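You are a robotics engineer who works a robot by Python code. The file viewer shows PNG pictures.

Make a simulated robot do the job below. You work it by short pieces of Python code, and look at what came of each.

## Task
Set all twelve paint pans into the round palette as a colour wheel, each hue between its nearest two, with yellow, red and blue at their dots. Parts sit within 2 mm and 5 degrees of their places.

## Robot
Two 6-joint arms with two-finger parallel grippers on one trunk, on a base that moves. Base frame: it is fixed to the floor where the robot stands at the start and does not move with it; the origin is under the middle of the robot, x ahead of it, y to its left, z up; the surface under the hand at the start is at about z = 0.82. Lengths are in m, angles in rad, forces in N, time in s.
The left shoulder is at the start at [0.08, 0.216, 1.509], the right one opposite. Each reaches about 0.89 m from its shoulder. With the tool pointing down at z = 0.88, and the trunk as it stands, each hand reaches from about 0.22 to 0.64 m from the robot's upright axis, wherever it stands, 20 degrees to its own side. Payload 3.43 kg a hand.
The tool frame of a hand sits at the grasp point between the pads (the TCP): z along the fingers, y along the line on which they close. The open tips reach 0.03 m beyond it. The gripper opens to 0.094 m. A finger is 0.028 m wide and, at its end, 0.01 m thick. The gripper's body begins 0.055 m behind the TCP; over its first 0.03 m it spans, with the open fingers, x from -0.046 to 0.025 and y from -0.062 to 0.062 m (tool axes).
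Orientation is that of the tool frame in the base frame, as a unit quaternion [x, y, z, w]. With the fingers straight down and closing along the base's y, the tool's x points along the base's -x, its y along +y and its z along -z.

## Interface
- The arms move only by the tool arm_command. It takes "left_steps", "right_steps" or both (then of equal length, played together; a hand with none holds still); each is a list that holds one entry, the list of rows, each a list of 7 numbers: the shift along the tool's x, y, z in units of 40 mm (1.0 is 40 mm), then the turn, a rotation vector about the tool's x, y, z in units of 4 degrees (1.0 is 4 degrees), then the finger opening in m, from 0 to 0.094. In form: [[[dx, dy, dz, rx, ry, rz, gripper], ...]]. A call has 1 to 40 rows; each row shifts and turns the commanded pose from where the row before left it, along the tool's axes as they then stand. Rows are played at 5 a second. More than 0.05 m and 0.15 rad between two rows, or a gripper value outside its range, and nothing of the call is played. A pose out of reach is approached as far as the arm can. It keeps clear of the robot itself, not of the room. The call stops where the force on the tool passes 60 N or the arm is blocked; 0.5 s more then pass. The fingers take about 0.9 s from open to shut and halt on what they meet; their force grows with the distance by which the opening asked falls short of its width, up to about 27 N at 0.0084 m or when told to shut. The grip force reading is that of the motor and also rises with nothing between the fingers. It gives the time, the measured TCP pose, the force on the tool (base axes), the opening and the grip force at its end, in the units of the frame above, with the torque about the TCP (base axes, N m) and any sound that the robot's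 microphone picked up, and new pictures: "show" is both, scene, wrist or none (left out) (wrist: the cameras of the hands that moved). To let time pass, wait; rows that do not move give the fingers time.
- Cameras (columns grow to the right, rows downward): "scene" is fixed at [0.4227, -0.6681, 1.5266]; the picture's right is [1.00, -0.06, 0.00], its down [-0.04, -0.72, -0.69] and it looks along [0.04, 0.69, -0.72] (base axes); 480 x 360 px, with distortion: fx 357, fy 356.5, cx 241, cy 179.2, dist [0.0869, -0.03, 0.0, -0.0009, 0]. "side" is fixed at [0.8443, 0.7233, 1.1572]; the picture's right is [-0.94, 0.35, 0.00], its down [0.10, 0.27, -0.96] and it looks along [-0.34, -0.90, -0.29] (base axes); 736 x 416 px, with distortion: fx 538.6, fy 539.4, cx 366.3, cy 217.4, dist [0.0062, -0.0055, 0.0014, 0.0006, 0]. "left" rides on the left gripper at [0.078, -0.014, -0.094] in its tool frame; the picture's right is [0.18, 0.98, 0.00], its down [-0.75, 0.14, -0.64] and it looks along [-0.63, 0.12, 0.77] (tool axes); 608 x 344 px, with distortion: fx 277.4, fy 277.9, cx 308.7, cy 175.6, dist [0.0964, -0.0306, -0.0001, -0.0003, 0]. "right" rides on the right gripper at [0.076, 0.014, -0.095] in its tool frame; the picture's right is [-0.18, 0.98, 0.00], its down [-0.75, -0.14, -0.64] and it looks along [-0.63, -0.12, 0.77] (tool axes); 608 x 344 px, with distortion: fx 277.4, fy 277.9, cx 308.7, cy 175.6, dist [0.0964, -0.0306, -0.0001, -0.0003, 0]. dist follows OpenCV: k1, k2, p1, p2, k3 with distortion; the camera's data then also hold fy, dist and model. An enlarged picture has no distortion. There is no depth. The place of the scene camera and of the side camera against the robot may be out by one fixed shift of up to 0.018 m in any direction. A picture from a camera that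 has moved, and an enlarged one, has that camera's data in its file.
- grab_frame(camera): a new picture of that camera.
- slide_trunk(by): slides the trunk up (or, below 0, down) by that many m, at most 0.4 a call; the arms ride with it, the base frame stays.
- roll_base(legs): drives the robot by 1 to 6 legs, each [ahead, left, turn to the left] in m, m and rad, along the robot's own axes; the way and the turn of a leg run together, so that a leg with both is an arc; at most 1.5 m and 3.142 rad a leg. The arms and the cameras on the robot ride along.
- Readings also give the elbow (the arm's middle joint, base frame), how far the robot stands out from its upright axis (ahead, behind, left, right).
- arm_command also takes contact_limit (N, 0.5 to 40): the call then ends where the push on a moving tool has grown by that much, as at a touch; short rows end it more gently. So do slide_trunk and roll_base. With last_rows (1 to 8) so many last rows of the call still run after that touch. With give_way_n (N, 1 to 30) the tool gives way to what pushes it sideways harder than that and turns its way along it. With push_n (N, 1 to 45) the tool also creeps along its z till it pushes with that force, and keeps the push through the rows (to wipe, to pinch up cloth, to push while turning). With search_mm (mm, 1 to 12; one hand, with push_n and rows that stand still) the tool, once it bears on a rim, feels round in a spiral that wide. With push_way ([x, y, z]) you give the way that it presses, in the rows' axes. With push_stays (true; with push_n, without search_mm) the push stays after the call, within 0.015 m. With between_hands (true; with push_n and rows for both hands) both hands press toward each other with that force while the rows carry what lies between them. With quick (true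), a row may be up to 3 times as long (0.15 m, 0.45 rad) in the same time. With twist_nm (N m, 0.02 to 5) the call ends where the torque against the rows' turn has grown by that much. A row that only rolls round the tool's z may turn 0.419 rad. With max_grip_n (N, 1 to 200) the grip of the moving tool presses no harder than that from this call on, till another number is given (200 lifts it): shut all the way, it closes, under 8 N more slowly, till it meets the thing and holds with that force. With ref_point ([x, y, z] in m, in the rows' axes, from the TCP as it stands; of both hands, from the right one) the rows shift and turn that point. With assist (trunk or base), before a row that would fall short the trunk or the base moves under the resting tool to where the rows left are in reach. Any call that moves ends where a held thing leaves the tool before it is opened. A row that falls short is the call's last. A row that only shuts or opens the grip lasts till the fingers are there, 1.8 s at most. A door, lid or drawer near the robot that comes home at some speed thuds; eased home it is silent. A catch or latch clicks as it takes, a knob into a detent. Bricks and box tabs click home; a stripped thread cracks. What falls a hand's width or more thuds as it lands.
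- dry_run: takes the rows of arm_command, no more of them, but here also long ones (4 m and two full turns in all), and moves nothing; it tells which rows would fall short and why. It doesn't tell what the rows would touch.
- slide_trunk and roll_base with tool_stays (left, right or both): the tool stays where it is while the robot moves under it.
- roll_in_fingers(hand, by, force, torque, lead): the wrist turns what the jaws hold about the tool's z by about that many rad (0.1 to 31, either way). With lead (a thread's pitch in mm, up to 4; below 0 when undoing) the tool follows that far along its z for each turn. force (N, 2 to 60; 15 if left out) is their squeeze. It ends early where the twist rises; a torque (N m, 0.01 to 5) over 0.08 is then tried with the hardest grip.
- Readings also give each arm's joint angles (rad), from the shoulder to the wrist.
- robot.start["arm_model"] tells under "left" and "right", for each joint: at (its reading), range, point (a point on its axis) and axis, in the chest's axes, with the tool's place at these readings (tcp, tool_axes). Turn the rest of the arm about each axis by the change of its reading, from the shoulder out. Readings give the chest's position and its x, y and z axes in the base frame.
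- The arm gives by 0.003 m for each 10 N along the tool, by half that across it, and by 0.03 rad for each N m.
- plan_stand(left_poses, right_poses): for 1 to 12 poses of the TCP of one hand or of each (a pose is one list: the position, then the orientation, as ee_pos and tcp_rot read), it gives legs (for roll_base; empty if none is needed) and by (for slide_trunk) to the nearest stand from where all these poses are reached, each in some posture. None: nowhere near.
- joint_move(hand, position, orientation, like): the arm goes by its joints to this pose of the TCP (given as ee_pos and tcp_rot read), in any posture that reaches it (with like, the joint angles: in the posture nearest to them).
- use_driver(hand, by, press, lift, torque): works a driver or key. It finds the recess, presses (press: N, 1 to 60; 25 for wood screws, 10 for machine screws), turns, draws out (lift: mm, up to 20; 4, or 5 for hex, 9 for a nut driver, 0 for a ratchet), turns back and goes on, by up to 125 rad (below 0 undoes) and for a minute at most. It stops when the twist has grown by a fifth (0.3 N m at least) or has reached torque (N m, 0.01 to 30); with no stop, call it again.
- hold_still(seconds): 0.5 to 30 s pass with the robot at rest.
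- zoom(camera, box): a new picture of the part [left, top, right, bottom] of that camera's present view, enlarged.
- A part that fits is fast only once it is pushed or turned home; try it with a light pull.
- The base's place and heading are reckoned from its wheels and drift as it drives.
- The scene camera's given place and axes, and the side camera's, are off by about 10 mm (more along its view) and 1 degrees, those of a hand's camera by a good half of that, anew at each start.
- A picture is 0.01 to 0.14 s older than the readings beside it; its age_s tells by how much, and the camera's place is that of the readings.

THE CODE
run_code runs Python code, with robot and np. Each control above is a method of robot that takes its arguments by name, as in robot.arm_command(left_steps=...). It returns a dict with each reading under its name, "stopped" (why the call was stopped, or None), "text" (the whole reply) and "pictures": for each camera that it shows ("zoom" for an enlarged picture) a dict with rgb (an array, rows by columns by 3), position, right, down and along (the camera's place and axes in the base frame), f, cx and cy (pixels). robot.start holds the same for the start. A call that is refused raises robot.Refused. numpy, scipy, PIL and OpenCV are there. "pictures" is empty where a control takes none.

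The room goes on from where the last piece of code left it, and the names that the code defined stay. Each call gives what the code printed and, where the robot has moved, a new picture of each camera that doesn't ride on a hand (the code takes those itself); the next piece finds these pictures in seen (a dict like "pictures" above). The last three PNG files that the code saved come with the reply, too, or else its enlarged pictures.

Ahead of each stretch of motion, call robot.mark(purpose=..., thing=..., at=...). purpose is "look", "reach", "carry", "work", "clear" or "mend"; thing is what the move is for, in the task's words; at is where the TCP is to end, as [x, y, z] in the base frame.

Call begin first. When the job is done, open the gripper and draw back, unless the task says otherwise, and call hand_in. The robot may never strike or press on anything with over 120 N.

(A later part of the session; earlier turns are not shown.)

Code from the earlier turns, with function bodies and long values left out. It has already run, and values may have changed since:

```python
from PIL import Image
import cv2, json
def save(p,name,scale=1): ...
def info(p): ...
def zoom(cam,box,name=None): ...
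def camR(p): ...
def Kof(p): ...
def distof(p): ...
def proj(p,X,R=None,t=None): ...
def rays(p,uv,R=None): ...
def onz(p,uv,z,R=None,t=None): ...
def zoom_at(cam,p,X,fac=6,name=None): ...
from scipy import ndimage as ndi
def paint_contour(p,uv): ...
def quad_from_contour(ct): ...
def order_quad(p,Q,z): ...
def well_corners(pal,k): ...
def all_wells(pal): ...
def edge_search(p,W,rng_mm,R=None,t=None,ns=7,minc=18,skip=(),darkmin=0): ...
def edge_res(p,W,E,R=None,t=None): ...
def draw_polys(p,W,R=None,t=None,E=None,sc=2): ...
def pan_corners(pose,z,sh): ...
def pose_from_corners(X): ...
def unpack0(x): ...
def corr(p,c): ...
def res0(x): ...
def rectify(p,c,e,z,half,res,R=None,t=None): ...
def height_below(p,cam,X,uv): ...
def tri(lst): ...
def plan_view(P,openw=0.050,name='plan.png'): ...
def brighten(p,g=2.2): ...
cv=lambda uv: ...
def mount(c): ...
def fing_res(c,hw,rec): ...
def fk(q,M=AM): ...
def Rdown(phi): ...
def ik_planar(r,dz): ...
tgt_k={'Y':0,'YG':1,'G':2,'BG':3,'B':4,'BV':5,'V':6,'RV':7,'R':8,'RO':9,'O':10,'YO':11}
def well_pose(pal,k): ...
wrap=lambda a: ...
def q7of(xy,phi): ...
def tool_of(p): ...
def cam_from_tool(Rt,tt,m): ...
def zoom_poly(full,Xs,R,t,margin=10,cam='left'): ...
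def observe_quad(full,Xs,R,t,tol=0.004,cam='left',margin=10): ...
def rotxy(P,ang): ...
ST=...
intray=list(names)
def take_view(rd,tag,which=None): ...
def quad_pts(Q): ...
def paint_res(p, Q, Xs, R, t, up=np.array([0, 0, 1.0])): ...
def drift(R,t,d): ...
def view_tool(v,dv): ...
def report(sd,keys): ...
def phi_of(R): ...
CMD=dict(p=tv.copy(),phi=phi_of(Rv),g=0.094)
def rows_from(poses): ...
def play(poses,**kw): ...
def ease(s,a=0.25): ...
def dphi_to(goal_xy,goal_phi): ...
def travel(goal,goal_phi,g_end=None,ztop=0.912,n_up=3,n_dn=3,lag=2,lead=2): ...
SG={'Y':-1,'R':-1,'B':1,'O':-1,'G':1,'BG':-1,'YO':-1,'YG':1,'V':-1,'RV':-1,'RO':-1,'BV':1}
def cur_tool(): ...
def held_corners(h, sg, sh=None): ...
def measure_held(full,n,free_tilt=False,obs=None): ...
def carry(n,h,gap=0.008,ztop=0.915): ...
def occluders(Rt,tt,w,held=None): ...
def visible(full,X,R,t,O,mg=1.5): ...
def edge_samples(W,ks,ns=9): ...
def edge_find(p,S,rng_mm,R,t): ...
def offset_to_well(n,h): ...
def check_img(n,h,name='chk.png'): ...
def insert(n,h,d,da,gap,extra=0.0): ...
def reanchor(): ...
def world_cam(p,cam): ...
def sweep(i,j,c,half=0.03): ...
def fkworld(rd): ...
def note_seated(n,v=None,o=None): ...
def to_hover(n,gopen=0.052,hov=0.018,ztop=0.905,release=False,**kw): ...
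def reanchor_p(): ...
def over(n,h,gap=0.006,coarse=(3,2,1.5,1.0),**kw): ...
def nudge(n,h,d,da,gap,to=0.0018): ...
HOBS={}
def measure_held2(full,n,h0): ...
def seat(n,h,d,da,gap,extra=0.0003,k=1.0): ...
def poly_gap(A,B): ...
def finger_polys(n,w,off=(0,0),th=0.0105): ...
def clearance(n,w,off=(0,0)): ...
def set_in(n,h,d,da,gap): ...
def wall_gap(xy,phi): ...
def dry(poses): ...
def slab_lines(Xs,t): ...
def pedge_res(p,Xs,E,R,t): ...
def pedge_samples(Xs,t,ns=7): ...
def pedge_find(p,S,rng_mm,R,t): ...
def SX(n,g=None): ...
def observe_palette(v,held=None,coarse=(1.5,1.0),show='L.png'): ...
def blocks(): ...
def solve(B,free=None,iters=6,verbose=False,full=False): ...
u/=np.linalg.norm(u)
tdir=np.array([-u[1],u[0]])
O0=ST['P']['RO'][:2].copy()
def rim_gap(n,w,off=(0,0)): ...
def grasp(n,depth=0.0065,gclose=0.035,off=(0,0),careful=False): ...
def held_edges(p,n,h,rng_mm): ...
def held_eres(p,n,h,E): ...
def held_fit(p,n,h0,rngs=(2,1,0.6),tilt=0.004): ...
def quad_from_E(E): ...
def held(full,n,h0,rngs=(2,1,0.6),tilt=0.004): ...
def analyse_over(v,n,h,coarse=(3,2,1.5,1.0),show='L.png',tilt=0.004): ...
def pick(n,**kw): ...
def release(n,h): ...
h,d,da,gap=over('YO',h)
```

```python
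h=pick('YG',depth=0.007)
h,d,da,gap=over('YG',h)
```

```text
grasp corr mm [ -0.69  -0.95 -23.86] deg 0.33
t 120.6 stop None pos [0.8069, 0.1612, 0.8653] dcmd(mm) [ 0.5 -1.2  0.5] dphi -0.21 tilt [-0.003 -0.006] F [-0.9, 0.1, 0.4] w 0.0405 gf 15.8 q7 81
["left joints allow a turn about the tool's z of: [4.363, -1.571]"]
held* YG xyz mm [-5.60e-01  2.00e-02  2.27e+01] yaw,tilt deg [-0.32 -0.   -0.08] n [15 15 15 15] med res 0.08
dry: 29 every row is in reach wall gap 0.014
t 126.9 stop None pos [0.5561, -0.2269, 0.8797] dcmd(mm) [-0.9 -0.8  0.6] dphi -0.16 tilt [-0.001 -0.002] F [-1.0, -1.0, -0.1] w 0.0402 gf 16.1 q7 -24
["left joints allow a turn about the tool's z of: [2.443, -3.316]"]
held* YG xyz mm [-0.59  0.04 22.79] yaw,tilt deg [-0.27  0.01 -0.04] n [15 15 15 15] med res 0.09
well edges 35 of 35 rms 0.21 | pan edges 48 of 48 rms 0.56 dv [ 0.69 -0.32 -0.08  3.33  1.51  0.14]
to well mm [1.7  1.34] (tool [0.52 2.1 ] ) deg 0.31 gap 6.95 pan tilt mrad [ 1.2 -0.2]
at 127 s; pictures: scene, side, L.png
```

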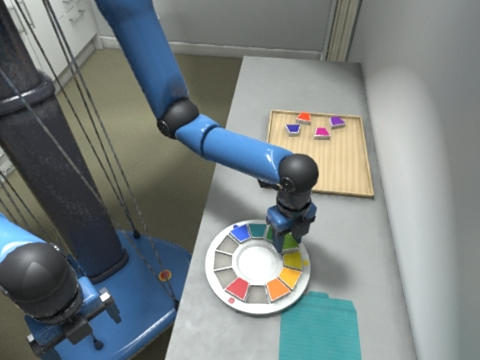

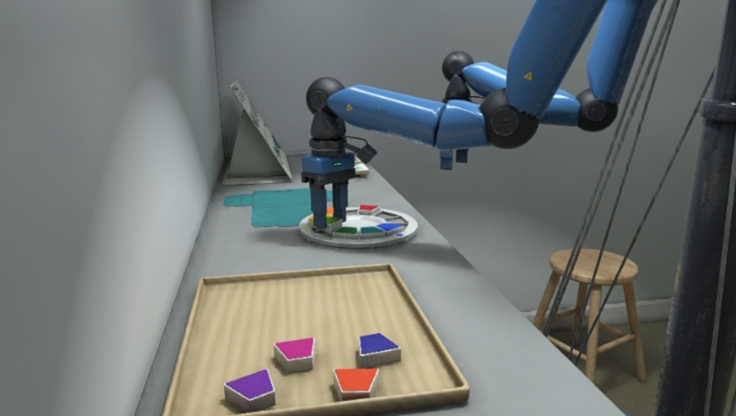

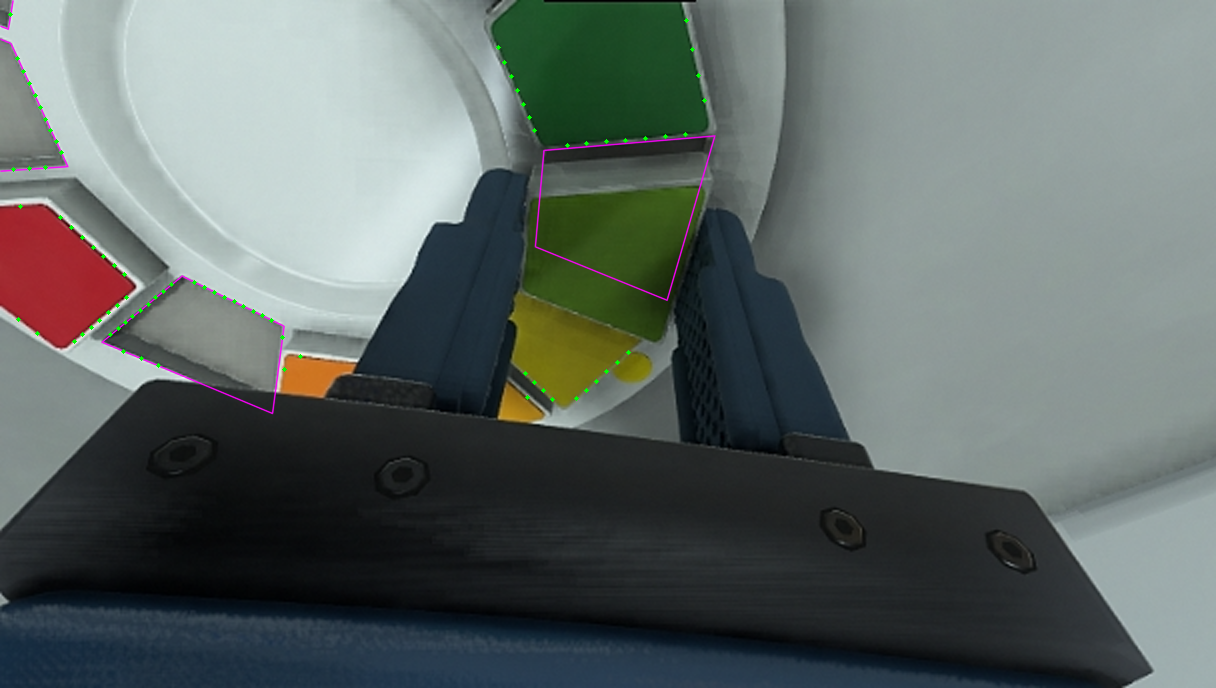

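```python
set_in('YG',h,d,da,gap)
r,v=to_hover('RV',gopen=0.052)
print(clearance('RV',0.052))
```

```text
t 127.6 stop None pos [0.5565, -0.2261, 0.8756] dcmd(mm) [-2.2 -1.4  1.7] dphi -0.47 tilt [ 0.001 -0.003] F [0.5, -0.2, -0.8] w 0.0402 gf 15.3 q7 -24
["left joints allow a turn about the tool's z of: [2.443, -3.316]"]
held* YG xyz mm [-0.58  0.04 22.77] yaw,tilt deg [-0.28  0.01 -0.03] n [15 15 15 15] med res 0.07
well edges 27 of 27 rms 0.25 | pan edges 38 of 38 rms 0.56 dv [ 0.75  0.04 -0.47  4.25  4.01 -1.65]
to well mm [-0.53 -0.41] (tool [-0.15 -0.65] ) deg 0.3 gap 2.68 pan tilt mrad [0.9 0.6]
t 129.0 stop None pos [0.5576, -0.2257, 0.8666] dcmd(mm) [-0.6 -0.6  2.3] dphi -0.17 tilt [ 0.002 -0.001] F [0.1, 0.3, 0.1] w 0.0402 gf 15.5 q7 -23
["left joints allow a turn about the tool's z of: [2.443, -3.316]"]
held* YG xyz mm [-0.59  0.03 22.74] yaw,tilt deg [-0.28  0.01 -0.05] n [15 15 15 15] med res 0.09
well edges 22 of 22 rms 0.24 | pan edges 31 of 32 rms 0.43 dv [ 0.27 -0.04  0.29 -0.46  1.3  -0.34]
to well mm [ 0.39 -0.03] (tool [-0.19  0.34] ) deg -0.16 gap -6.88 pan tilt mrad [0.1 1.8]
t 129.7 stop None pos [0.5577, -0.2259, 0.8662] dcmd(mm) [ 1.1  0.1 -0.1] dphi -0.17 tilt [0. 0.] F [0.5, 0.7, 0.8] w 0.0493 gf 0.1 q7 -23
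["left joints allow a turn about the tool's z of: [2.443, -3.316]"]
held* YG xyz mm [-0.42 -0.08 22.36] yaw,tilt deg [-0.22  0.05 -0.14] n [15 15 15 15] med res 0.04
well edges 22 of 22 rms 0.22 | pan edges 37 of 37 rms 0.42 dv [ 0.28 -0.05 -0.04 -0.19  0.52 -0.13]
to well mm [0.41 0.1 ] (tool [-0.08  0.41] ) deg -0.09 gap -7.22 pan tilt mrad [-1.   2.7]
released YG rms 0.317 pal [ 485.59 -259.76  -89.64  833.04]
dry: 18 every row is in reach wall gap 0.112
t 133.6 stop None pos [0.7289, 0.1875, 0.8886] dcmd(mm) [ 2.1  1.3 -1.2] dphi -0.23 tilt [-0.004 -0.006] F [0.0, 0.4, -0.8] w 0.0525 gf 0.1 q7 -18
["left joints allow a turn about the tool's z of: [2.618, -3.316]"]
seen ['RV'] rms 0.358
m [-8.72  3.57 -2.8   0.43 -2.3  -3.16] +- 
zp [841.78] +- 
v42 [ 0.6  -0.01  0.33 -1.16 -1.35  0.65] +- [0.17 0.17 0.22 3.45 3.38 1.67]
P_RV [  726.82   186.15 -1657.46] +- [0.04 0.04 1.69]
BA tool - cmd mm [ 2.7   0.85 -0.69] tilt [-0.7 -3.4]
{}
at 134 s; pictures: scene, side, L.png
```

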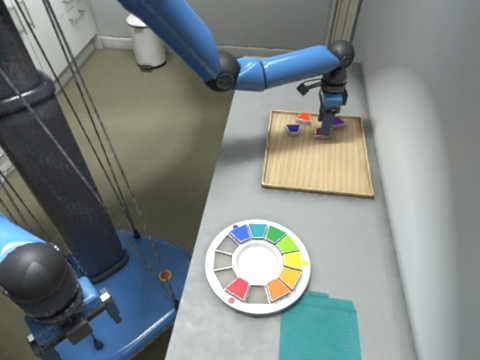

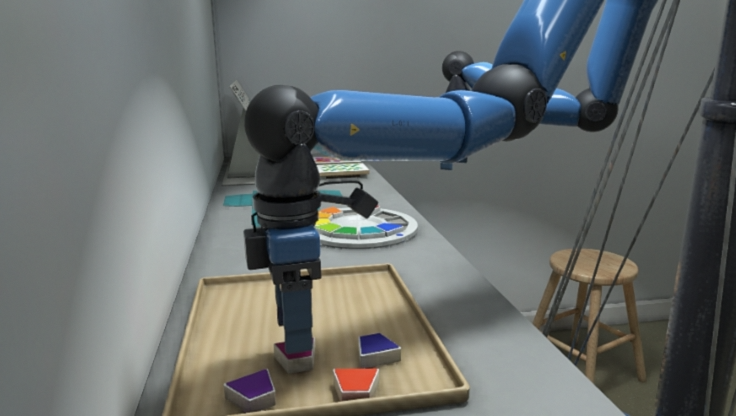

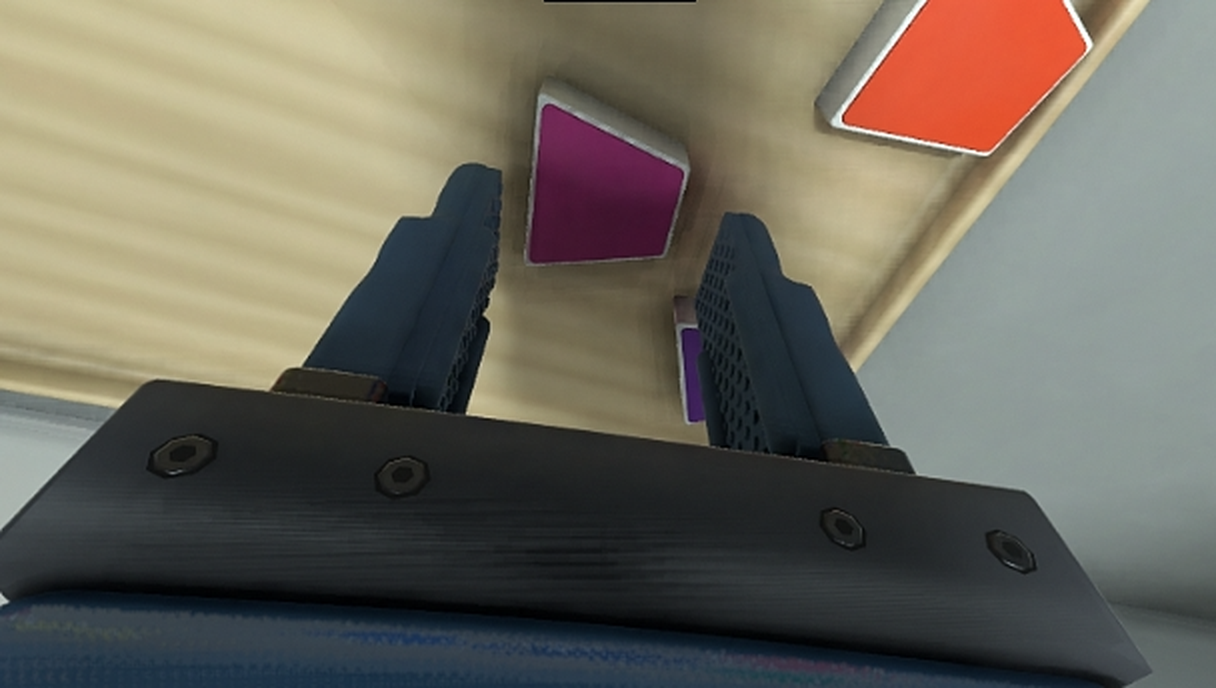

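```python
R,t=cam_from_tool(*cur_tool(),ST['m'])
prim=zoom('left',[420,0,590,190]); rimcam=(R.copy(),t.copy())
def rim_sil(p,R,t,us,z=0.838):
    im=cv2.GaussianBlur(np.asarray(p['rgb']).astype(np.float32),(0,0),0.7); ch=(im[...,0]-im[...,2])/(im.sum(2)+15); out=[]
    for uu in us:
        ts=np.arange(0.026,0.036,0.00005); X=np.c_[(O0+uu*u)+ts[:,None]*tdir,np.full(len(ts),z)]; U=proj(p,X,R,t)
        if U.min()<2 or U[:,0].max()>im.shape[1]-3 or U[:,1].max()>im.shape[0]-3: continue
        vv=ndi.map_coordinates(ch,[U[:,1],U[:,0]],order=1); dd=vv[:-10]-vv[10:]; out.append((uu,round(ts[5+np.argmax(dd)]*1e3,2)))
    return out
print(rim_sil(prim,R,t,np.arange(-0.02,0.11,0.015)),'cam',((t[:2]-O0)@tdir).round(4),t[2].round(4))
h=pick('RV',depth=0.007)
h,d,da,gap=over('RV',h)
```

```text
[(np.float64(-0.005000000000000001), np.float64(29.85)), (np.float64(0.009999999999999998), np.float64(29.85)), (np.float64(0.024999999999999998), np.float64(29.85)), (np.float64(0.039999999999999994), np.float64(29.95)), (np.float64(0.05499999999999999), np.float64(29.95)), (np.float64(0.06999999999999999), np.float64(30.0)), (np.float64(0.08499999999999999), np.float64(30.05))] cam -0.0871 0.9855
grasp corr mm [ -2.68  -0.75 -24.31] deg 0.28
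t 135.6 stop None pos [0.7265, 0.1853, 0.8649] dcmd(mm) [-0.3 -1.   0.1] dphi -0.06 tilt [-0.006 -0.004] F [-0.8, 0.4, 1.8] w 0.0406 gf 15.6 q7 -17
["left joints allow a turn about the tool's z of: [2.618, -3.316]"]
held* RV xyz mm [-0.45  0.06 23.61] yaw,tilt deg [ 0.06 -0.02 -0.01] n [15 15 15 15] med res 0.07
dry: 24 every row is in reach wall gap 0.111
t 140.8 stop None pos [0.4112, -0.2912, 0.8813] dcmd(mm) [-2.5  1.4  1.4] dphi -0.11 tilt [-0.    -0.004] F [-0.1, 0.6, -0.3] w 0.0403 gf 16.1 q7 -3
["left joints allow a turn about the tool's z of: [2.793, -2.967]"]
held* RV xyz mm [-0.41  0.06 23.5 ] yaw,tilt deg [ 0.09 -0.01  0.  ] n [15 15 15 15] med res 0.06
well edges 47 of 48 rms 0.23 | pan edges 95 of 96 rms 0.52 dv [ 0.36 -0.21  0.2   2.04  4.9  -0.88]
to well mm [ 3.09 -0.53] (tool [-1.77  2.58] ) deg 0.33 gap 7.28 pan tilt mrad [6.7 3.6]
at 141 s; pictures: scene, side, L.png
```

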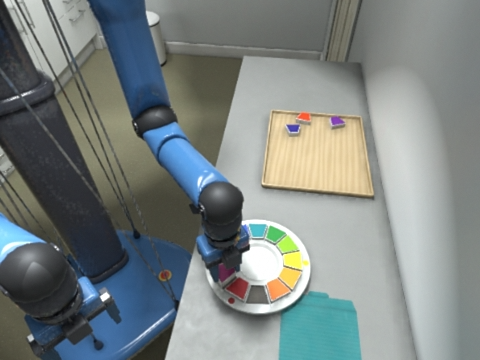

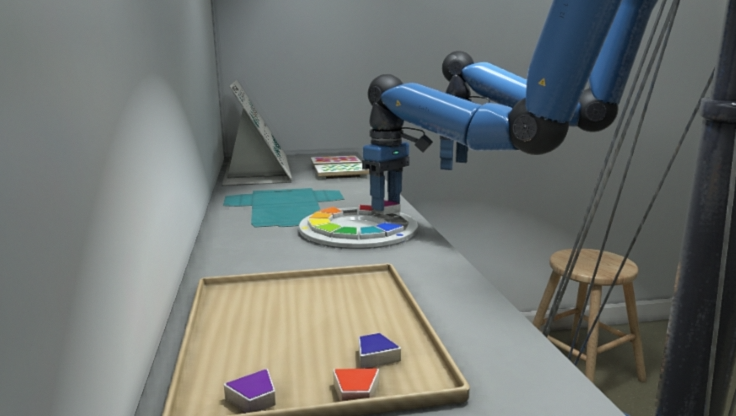

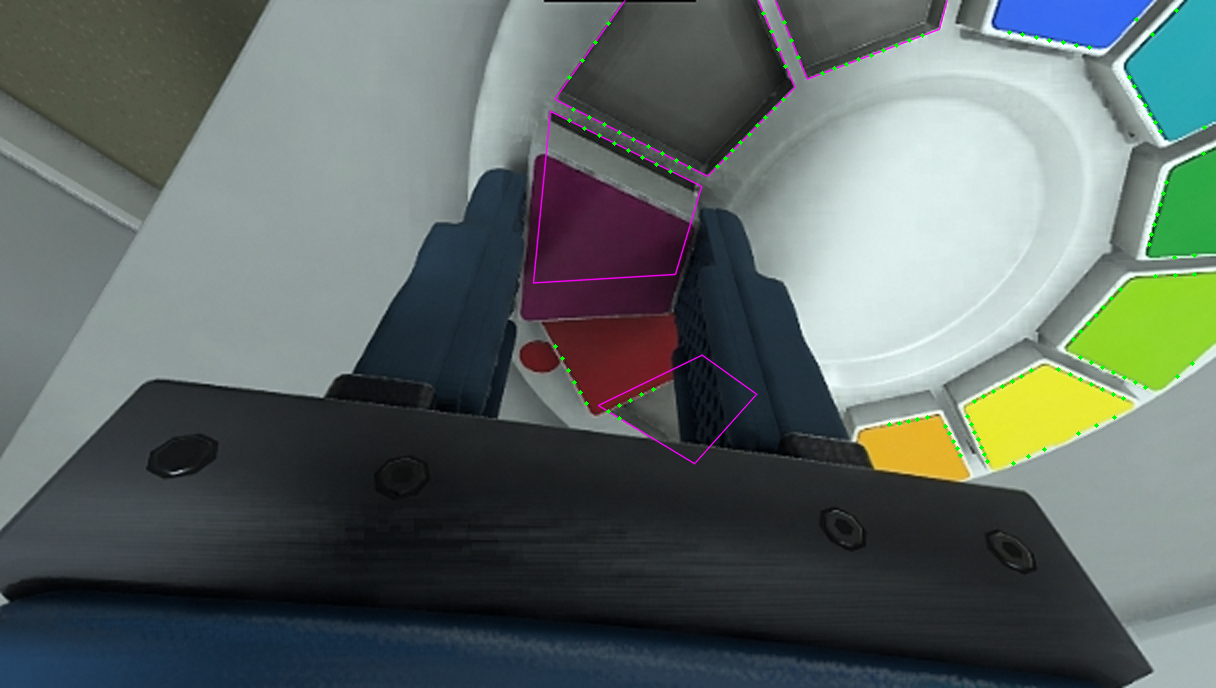

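```python
set_in('RV',h,d,da,gap)
for off in[(0,0),(0.0015,-0.0006),(-0.0015,-0.0006),(0.002,-0.0008)]: print(off,rim_gap('V',0.0455,off))
r,v=to_hover('V',gopen=0.0455,hov=0.011)
zs=zoom('side',[190,310,320,416],'zs.png')
```

```text
t 141.9 stop None pos [0.4144, -0.2917, 0.8747] dcmd(mm) [-2.4  1.4  0.2] dphi -0.44 tilt [-0.    -0.004] F [-0.6, 0.8, -0.6] w 0.0403 gf 16.4 q7 -3
["left joints allow a turn about the tool's z of: [2.793, -2.967]"]
held* RV xyz mm [-0.41  0.07 23.5 ] yaw,tilt deg [ 0.07 -0.02  0.  ] n [15 15 15 15] med res 0.06
well edges 36 of 37 rms 0.23 | pan edges 88 of 90 rms 0.44 dv [ 0.82  0.19  1.75  2.03  5.58 -0.88]
to well mm [-0.92 -0.3 ] (tool [ 0.11 -0.96] ) deg 0.31 gap 2.1 pan tilt mrad [5.9 3.6]
t 143.2 stop None pos [0.4129, -0.2921, 0.8661] dcmd(mm) [-3.   1.3  0.7] dphi -0.31 tilt [-0.001 -0.002] F [2.5, 0.6, -0.1] w 0.0404 gf 15.8 q7 -3
["left joints allow a turn about the tool's z of: [2.967, -2.967]"]
held* RV xyz mm [-0.4   0.07 23.46] yaw,tilt deg [ 0.07 -0.02 -0.01] n [15 15 15 15] med res 0.07
well edges 28 of 29 rms 0.2 | pan edges 76 of 76 rms 0.48 dv [ 0.78 -0.08  0.14  2.16  5.78  0.09]
to well mm [ 0.54 -0.06] (tool [-0.28  0.47] ) deg -0.14 gap -6.88 pan tilt mrad [4.3 1.9]
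t 144.1 stop None pos [0.4128, -0.2927, 0.8656] dcmd(mm) [-0.5 -0.2 -1.3] dphi -0.31 tilt [ 0.002 -0.001] F [0.3, 0.0, -0.2] w 0.0494 gf 0.0 q7 -3
["left joints allow a turn about the tool's z of: [2.967, -2.967]"]
held* RV xyz mm [-0.74  1.41 23.17] yaw,tilt deg [ 0.1  -0.09 -0.09] n [15 15 15 15] med res 0.04
well edges 31 of 31 rms 0.25 | pan edges 72 of 72 rms 0.46 dv [-0.25  0.54  0.4   3.85  5.47 -2.05]
to well mm [0.51 0.  ] (tool [-0.21  0.47] ) deg -0.04 gap -7.14 pan tilt mrad [1.4 2. ]
released RV rms 0.317 pal [ 485.53 -259.76  -89.6   832.98]
(0, 0) -0.6
(0.0015, -0.0006) 0.5
(-0.0015, -0.0006) -0.7
(0.002, -0.0008) 0.9
dry: 25 every row is in reach wall gap 0.054
t 149.5 stop None pos [0.7887, 0.2375, 0.8808] dcmd(mm) [ 4.  -0.7 -1.9] dphi -0.35 tilt [-0.006 -0.003] F [-0.8, 0.2, 0.8] w 0.0456 gf 0.0 q7 -3
["left joints allow a turn about the tool's z of: [2.967, -2.967]"]
seen ['V'] rms 0.346
m [-8.76  3.65 -2.87  0.81 -1.84 -3.07] +- 
zp [841.74] +- 
v47 [ 0.64 -0.47  0.58 -1.78 -1.23  0.23] +- [0.14 0.15 0.21 3.53 3.3  1.7 ]
P_V [  784.72   238.19 -1336.61] +- [0.05 0.04 1.84]
BA tool - cmd mm [ 3.89 -1.45 -1.64] tilt [-0.9 -1.9]
at 149 s; pictures: scene, side, L.png, zs.png
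```

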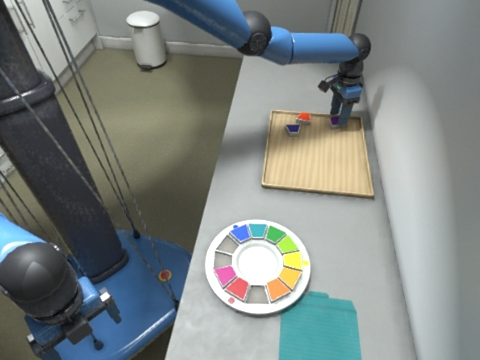

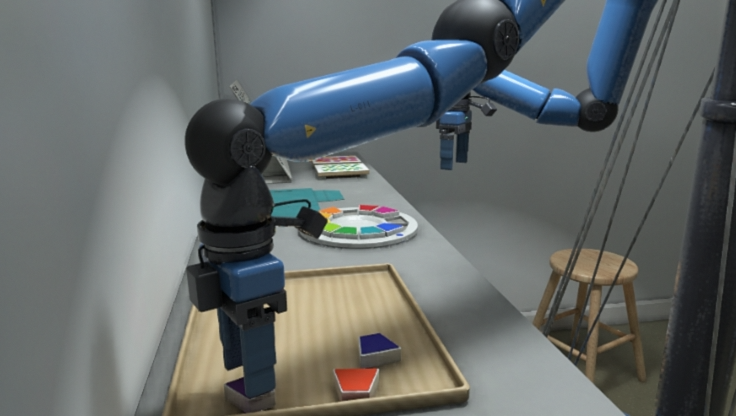

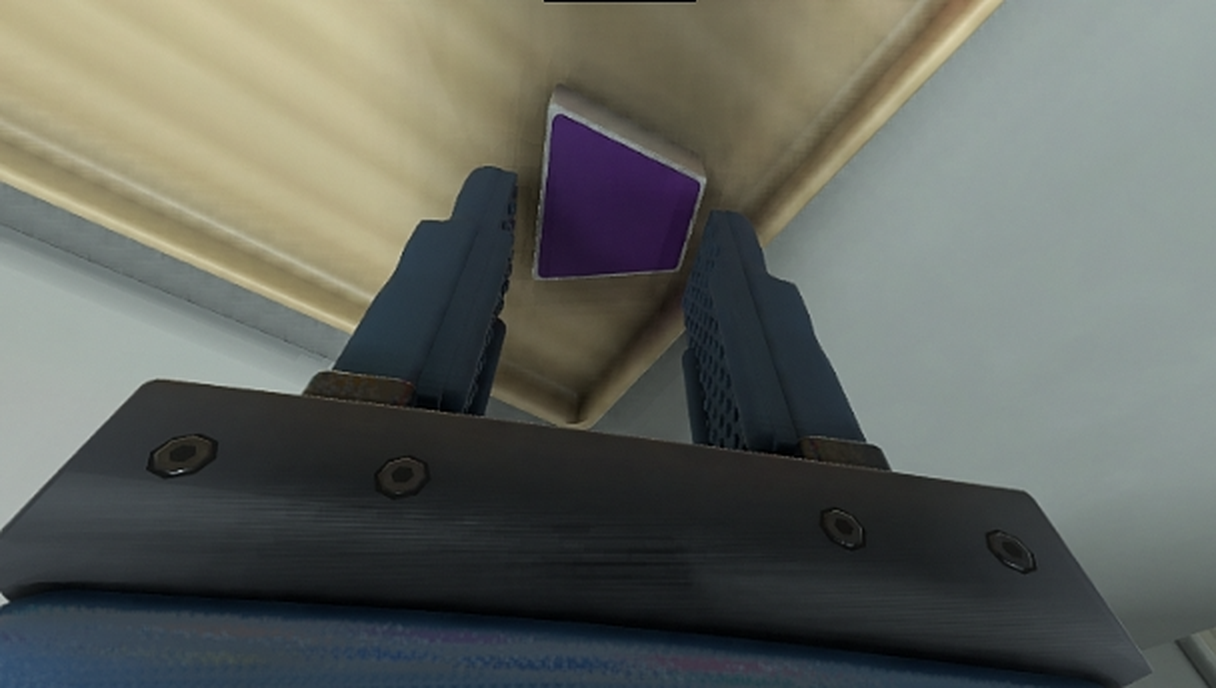

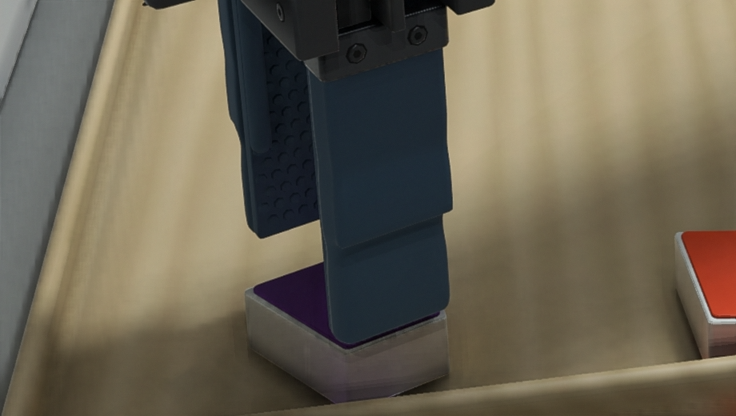

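```python
CMD['phi']-=0.004
print(rim_gap('V',0.0456,(0.003,-0.0005)))
h=pick('V',depth=0.006,off=(0.003,-0.0005),careful=True)
h,d,da,gap=over('V',h,gap=0.007)
```

```text
1.0
grasp corr mm [ -6.67   0.33 -15.36] deg 0.46
Traceback (most recent call last):
  File "code52", line 4, in <module>
    h=pick('V',depth=0.006,off=(0.003,-0.0005),careful=True)
  File "code43", line 16, in pick
    reanchor_p(); r=grasp(n,**kw)
                    ~~~~~^^^^^^^^
  File "code41", line 8, in grasp
    assert np.linalg.norm(d[:2])<0.006 and abs(dphi)<0.1 and -0.04<d[2]<0
           ^^^^^^^^^^^^^^^^^^^^^^^^^^^^^^^^^^^^^^^^^^^^^^^^^^^^^^^^^^^^^^
AssertionError
at 149 s; pictures: none, as the robot has not moved
```

```python
def grasp(n,depth=0.0065,gclose=0.035,off=(0,0),careful=False):
    Rv,tv=cur_tool(); P=ST['P'][n]
    phi_t=P[2]+SG[n]*np.pi/2; dphi=wrap(phi_t-phi_of(Rv))
    tip=tv+Rv@[0,0,0.03]
    d=np.array([P[0],P[1],ST['zp']-depth])+Rdown(phi_t)@[off[0],off[1],0]-tip
    print('grasp corr mm',(d*1e3).round(2),'deg',np.degrees(dphi).round(2))
    assert np.linalg.norm(d[:2])<0.008 and abs(dphi)<0.1 and -0.04<d[2]<0
    p0=CMD['p'].copy();ph0=CMD['phi'];g=CMD['g']
    poses=[(p0+d*[a,a,b],ph0+a*dphi,g) for a,b in([(0.6,0.15),(1,0.5),(1,0.85),(1,1)] if not careful else [(0.6,0.08),(1,0.22),(1,0.42),(1,0.65),(1,0.85),(1,1)])]
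    close=[(p0+d,ph0+dphi,gclose)]*2
    if not careful: return play(poses+close)
    r=play(poses,contact_limit=4); assert r['stopped'] is None
    return play(close[:1])
h=pick('V',depth=0.006,off=(0.003,-0.0005),careful=True)
h,d,da,gap=over('V',h,gap=0.008)
```

```text
grasp corr mm [ -6.67   0.33 -15.36] deg 0.46
t 151.3 stop None pos [0.7805, 0.2369, 0.8658] dcmd(mm) [-1.4 -0.2  0.1] dphi 0.01 tilt [-0.004 -0.   ] F [-0.9, -0.2, -1.5] w 0.0456 gf 0.1 q7 -3
["left joints allow a turn about the tool's z of: [2.967, -2.967]"]
t 152.6 stop None pos [0.7801, 0.2369, 0.8655] dcmd(mm) [-1.8 -0.2 -0.2] dphi 0.01 tilt [-0.004 -0.   ] F [-0.4, -0.4, -0.7] w 0.0403 gf 15.8 q7 -3
["left joints allow a turn about the tool's z of: [2.967, -2.967]"]
held* V xyz mm [-2.7   0.09 23.91] yaw,tilt deg [ 0.1  -0.02 -0.03] n [15 15 15 15] med res 0.11
dry: 25 every row is in reach wall gap 0.056
t 157.8 stop None pos [0.4073, -0.2507, 0.8843] dcmd(mm) [ 0.3 -0.7  2.1] dphi 0.09 tilt [ 0.003 -0.   ] F [-0.2, -0.3, 0.6] w 0.0403 gf 16.0 q7 -35
["left joints allow a turn about the tool's z of: [2.269, -3.491]"]
held* V xyz mm [-2.6   0.08 23.77] yaw,tilt deg [ 0.07 -0.03 -0.  ] n [15 15 15 15] med res 0.09
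well edges 33 of 34 rms 0.09 | pan edges 115 of 116 rms 0.34 dv [ 0.53 -0.37  0.67  3.05  4.2  -0.63]
to well mm [-0.32  0.86] (tool [ 0.83 -0.4 ] ) deg -0.01 gap 10.96 pan tilt mrad [ 2.9 -0.8]
at 158 s; pictures: scene, side, L.png
```

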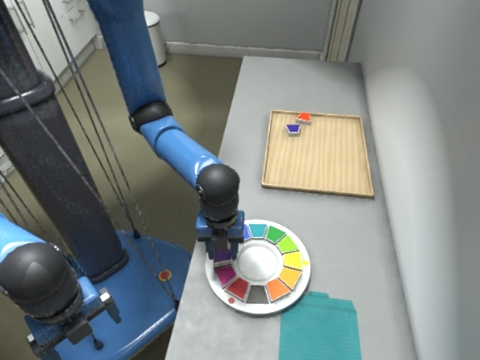

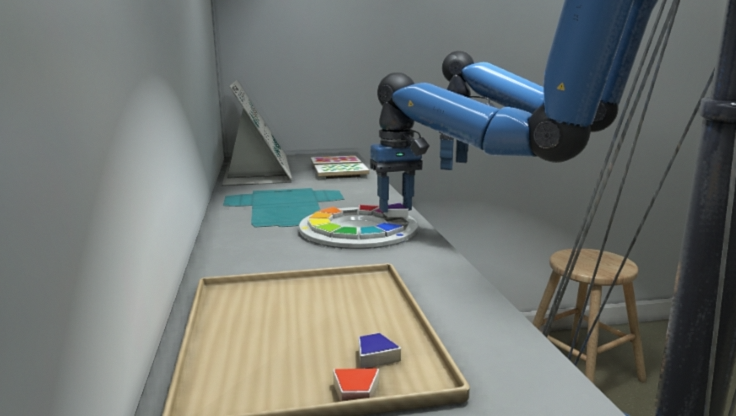

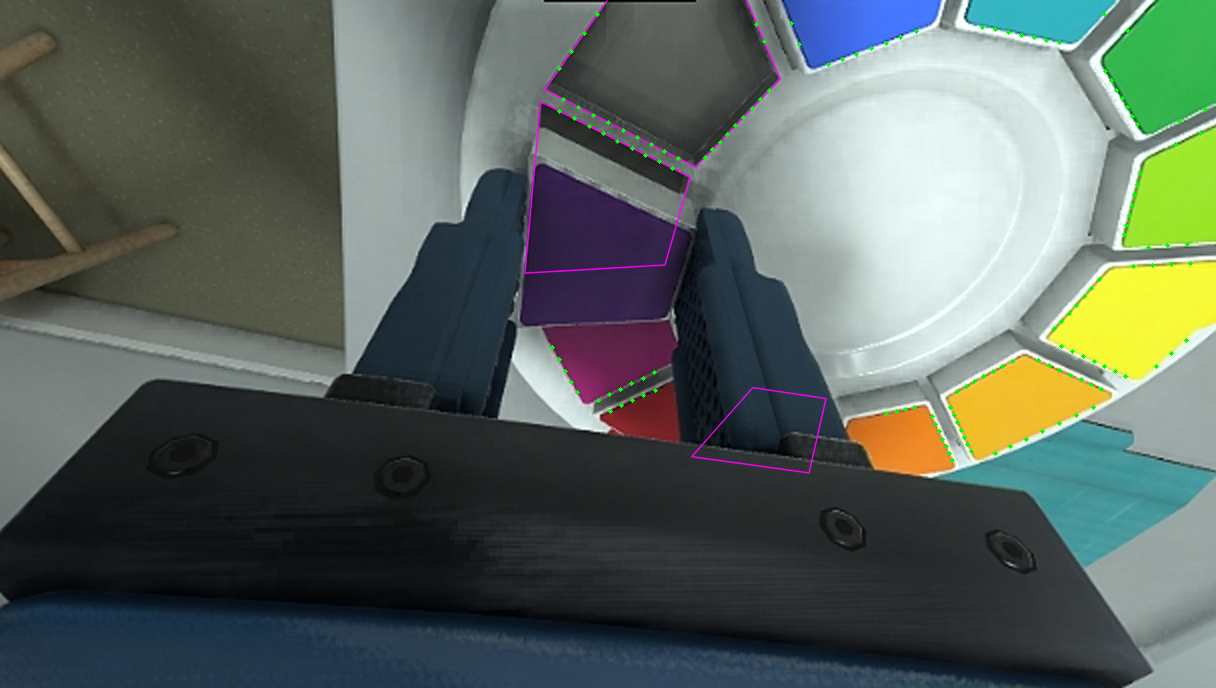

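```python
set_in('V',h,d,da,gap)
r,v=to_hover('RO',gopen=0.047,hov=0.010)
print(clearance('RO',0.047))
zs=zoom('side',[290,320,420,416],'zs.png')
```

```text
t 158.8 stop None pos [0.4067, -0.2493, 0.8748] dcmd(mm) [ 0.  -0.2  1.8] dphi 0.10 tilt [ 0.003 -0.   ] F [0.1, -0.3, -0.8] w 0.0403 gf 16.0 q7 -35
["left joints allow a turn about the tool's z of: [2.269, -3.491]"]
held* V xyz mm [-2.62  0.08 23.77] yaw,tilt deg [ 0.07 -0.03 -0.01] n [15 15 15 15] med res 0.09
well edges 26 of 27 rms 0.1 | pan edges 99 of 99 rms 0.35 dv [ 0.9   0.37 -0.06  1.97  4.8  -1.84]
to well mm [ 0.11 -0.46] (tool [-0.45  0.15] ) deg -0.02 gap 0.93 pan tilt mrad [ 3.3 -1.2]
t 160.1 stop None pos [0.4069, -0.2503, 0.8662] dcmd(mm) [ 0.1 -0.7  1.1] dphi 0.12 tilt [ 0.003 -0.   ] F [-0.3, -0.1, 0.9] w 0.0403 gf 15.8 q7 -35
["left joints allow a turn about the tool's z of: [2.269, -3.491]"]
held* V xyz mm [-2.63  0.08 23.77] yaw,tilt deg [ 0.08 -0.03 -0.02] n [15 15 15 15] med res 0.08
well edges 16 of 18 rms 0.09 | pan edges 86 of 86 rms 0.35 dv [ 0.    0.52  0.72  4.74  3.84 -1.78]
to well mm [ 0.49 -0.  ] (tool [0.04 0.49] ) deg 0.0 gap -6.55 pan tilt mrad [ 3.6 -1.9]
t 160.8 stop None pos [0.407, -0.2503, 0.8659] dcmd(mm) [ 0.3 -0.1 -1.6] dphi 0.12 tilt [ 0.003 -0.   ] F [0.5, 0.5, -1.0] w 0.0493 gf 0.0 q7 -35
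["left joints allow a turn about the tool's z of: [2.269, -3.491]"]
held* V xyz mm [-2.56 -0.04 23.46] yaw,tilt deg [ 0.02 -0.27 -0.15] n [15 15 15 15] med res 0.04
well edges 18 of 18 rms 0.15 | pan edges 90 of 90 rms 0.34 dv [ 0.    0.45  0.11  4.63  3.46 -1.61]
to well mm [0.43 0.08] (tool [0.12 0.42] ) deg -0.07 gap -7.14 pan tilt mrad [-0.4  1.4]
released V rms 0.314 pal [ 485.49 -259.78  -89.38  833.  ]
dry: 23 every row is in reach wall gap 0.163
t 165.7 stop None pos [0.6857, 0.2679, 0.8804] dcmd(mm) [-0.3  0.4 -1.4] dphi -0.16 tilt [ 0.001 -0.006] F [-0.5, 0.2, 0.1] w 0.0476 gf 0.1 q7 -44
["left joints allow a turn about the tool's z of: [2.094, -3.665]"]
seen ['RO'] rms 0.32
m [-8.74  3.69 -2.97  1.21 -1.62 -3.15] +- 
zp [841.75] +- 
v52 [-0.16  0.81  0.55  0.81 -0.68  0.8 ] +- [0.15 0.14 0.21 3.33 3.39 1.58]
P_RO [  686.01   267.47 -1938.43] +- [0.03 0.02 1.16]
BA tool - cmd mm [ 0.07  0.71 -0.43] tilt [ 1.4 -5.6]
{}
at 166 s; pictures: scene, side, L.png, zs.png
```

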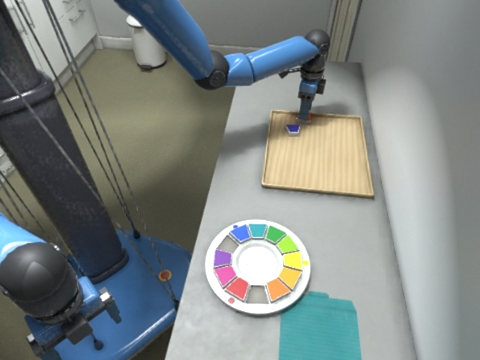

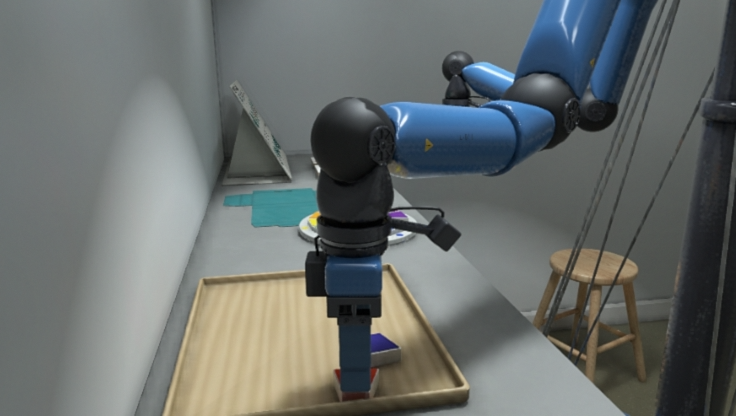

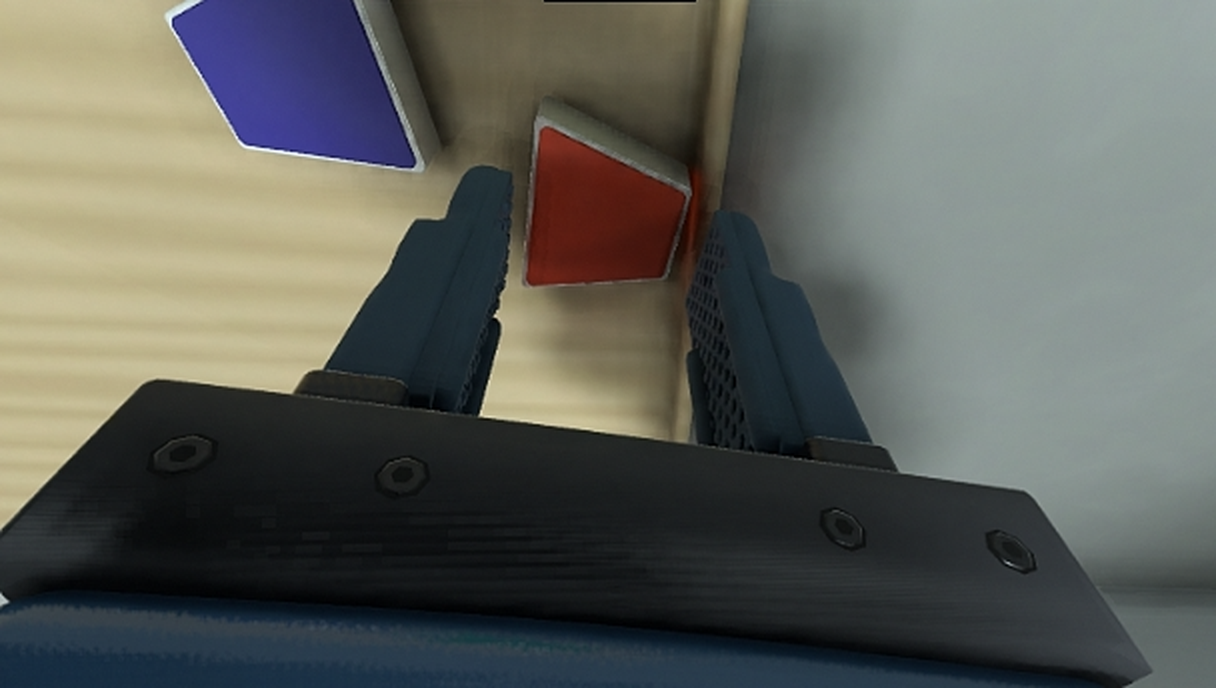

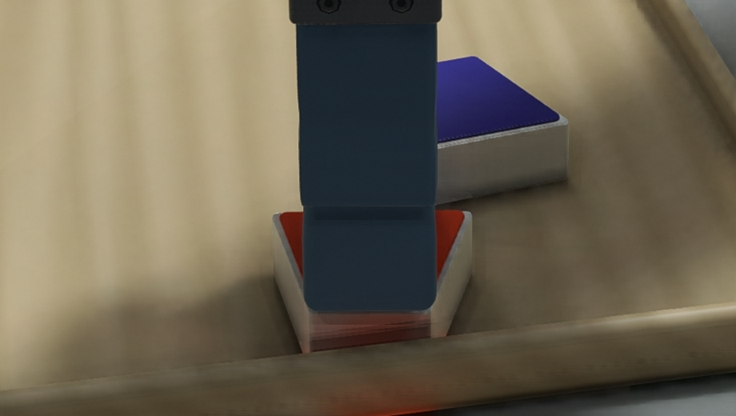

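```python
n='RO'; reanchor_p(); Rv,tv=cur_tool(); P=ST['P'][n]
phi_t=P[2]+SG[n]*np.pi/2; dphi=wrap(phi_t-phi_of(Rv))
d=np.array([P[0],P[1],ST['zp']-0.0036])-(tv+Rv@[0,0,0.03]); print(d*1e3,np.degrees(dphi))
p0=CMD['p'].copy();ph0=CMD['phi'];g=CMD['g']
r=play([(p0+d*[a,a,b],ph0+a*dphi,g) for a,b in[(0.7,0.2),(1,0.5),(1,0.75),(1,0.9),(1,1)]],contact_limit=3)
full=robot.grab_frame(camera='left')['pictures']['left']
h,o=held(full,n,np.array([0,0,0.0264,0,0,0]),(3,2,1,0.6))
zs=zoom('side',[310,350,410,416]); Image.fromarray(brighten(zs,1.5)).save('zs.png')
```

```text
[ -0.11447603  -0.54176459 -13.17498781] 0.10241386541625062
t 167.2 stop None pos [0.6856, 0.2684, 0.8691] dcmd(mm) [-0.4  0.8  0.9] dphi -0.26 tilt [ 0.001 -0.006] F [0.3, 0.0, 0.0] w 0.0476 gf 0.1 q7 -44
["left joints allow a turn about the tool's z of: [2.094, -3.665]"]
held* RO xyz mm [-0.72  0.16 26.64] yaw,tilt deg [-0.11 -0.03  0.1 ] n [15 15 15 15] med res 0.09
at 167 s; pictures: scene, side, zs.png
```

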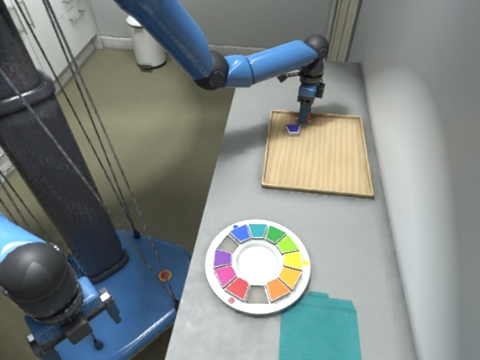

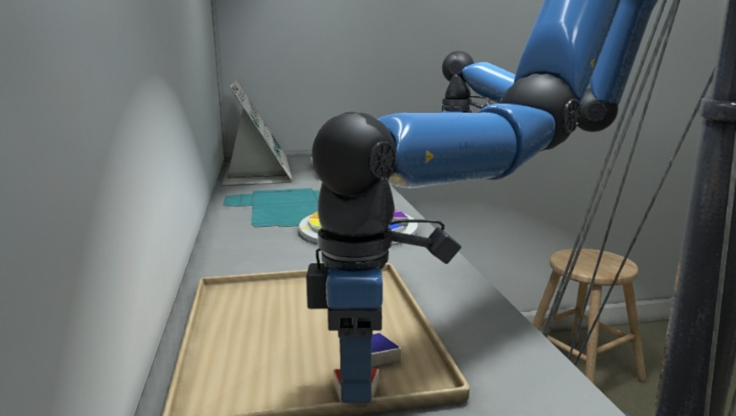

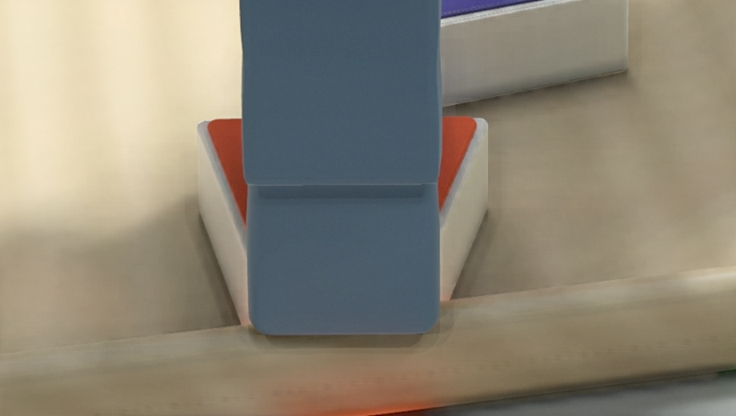

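```python
r=play([(CMD['p'].copy(),CMD['phi'],0.0345)])
full=robot.grab_frame(camera='left')['pictures']['left']
h,o=held(full,n,h,(2,1,0.6),tilt=0.05)
assert 0.039<r['left_grip_width']<0.0415 and r['left_finger_force']>10
w=well_pose(ST['pal'],tgt_k[n])
robot.mark(purpose='carry',thing='red-orange paint pan',at=[float(w[0]),float(w[1]),0.870])
p0=CMD['p'].copy()
r=play([(p0+[0,0,z],CMD['phi'],0.0345) for z in(0.003,0.010,0.018,0.022)])
full=robot.grab_frame(camera='left')['pictures']['left']; save(full,'L.png',2)
h,o=held(full,n,h,(2,1,0.6),tilt=0.05)
```

```text
t 168.4 stop None pos [0.686, 0.2682, 0.8692] dcmd(mm) [0.  0.6 1. ] dphi 0.21 tilt [-0.003 -0.006] F [-0.3, 0.1, 1.1] w 0.0405 gf 16.4 q7 -43
["left joints allow a turn about the tool's z of: [2.094, -3.665]"]
held* RO xyz mm [-0.15  0.07 26.55] yaw,tilt deg [ 0.24 -0.2   0.09] n [15 15 15 15] med res 0.08
t 169.6 stop None pos [0.6859, 0.2667, 0.8918] dcmd(mm) [-0.1 -0.9  1.6] dphi 0.21 tilt [-0.003 -0.006] F [-0.2, -0.5, 0.1] w 0.0405 gf 16.2 q7 -43
["left joints allow a turn about the tool's z of: [2.094, -3.665]"]
held* RO xyz mm [-0.04  0.07 26.36] yaw,tilt deg [ 0.18 -0.24  0.31] n [15 15 15 15] med res 0.06
at 170 s; pictures: scene, side, L.png
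```

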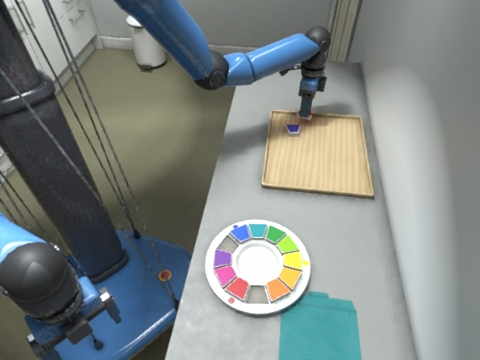

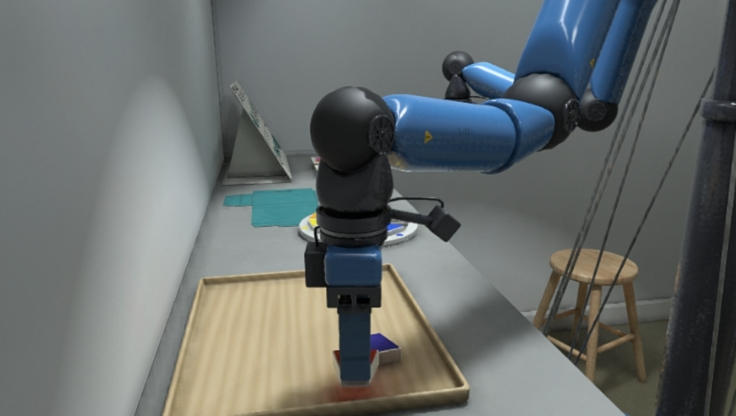

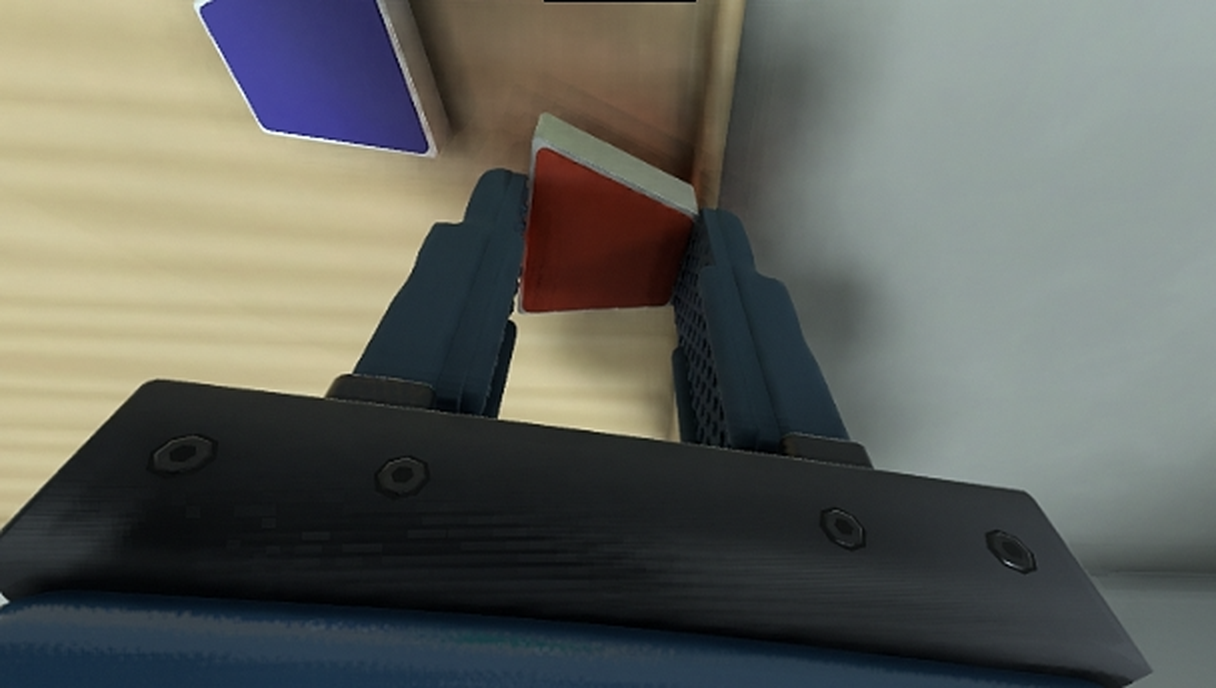

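```python
intray.remove('RO'); HOBS['RO']=o; h[4:]=0
h,d,da,gap=over('RO',h,gap=0.012,ztop=0.918)
```

```text
dry: 26 every row is in reach wall gap 0.164
t 175.0 stop None pos [0.4782, -0.3383, 0.889] dcmd(mm) [-0.2  0.2  0.3] dphi 0.13 tilt [ 0.002 -0.004] F [0.0, -0.5, 0.5] w 0.0405 gf 16.1 q7 53
["left joints allow a turn about the tool's z of: [3.84, -2.094]"]
held* RO xyz mm [-0.22  0.09 26.56] yaw,tilt deg [ 0.24 -0.03  0.13] n [15 15 15 15] med res 0.13
well edges 14 of 14 rms 0.16 | pan edges 127 of 128 rms 0.53 dv [-0.52 -0.09  1.03  2.19  2.67  0.21]
to well mm [0.31 0.54] (tool [-0.26  0.56] ) deg 0.02 gap 13.77 pan tilt mrad [ 1.3 -0.5]
at 175 s; pictures: scene, side, L.png
```

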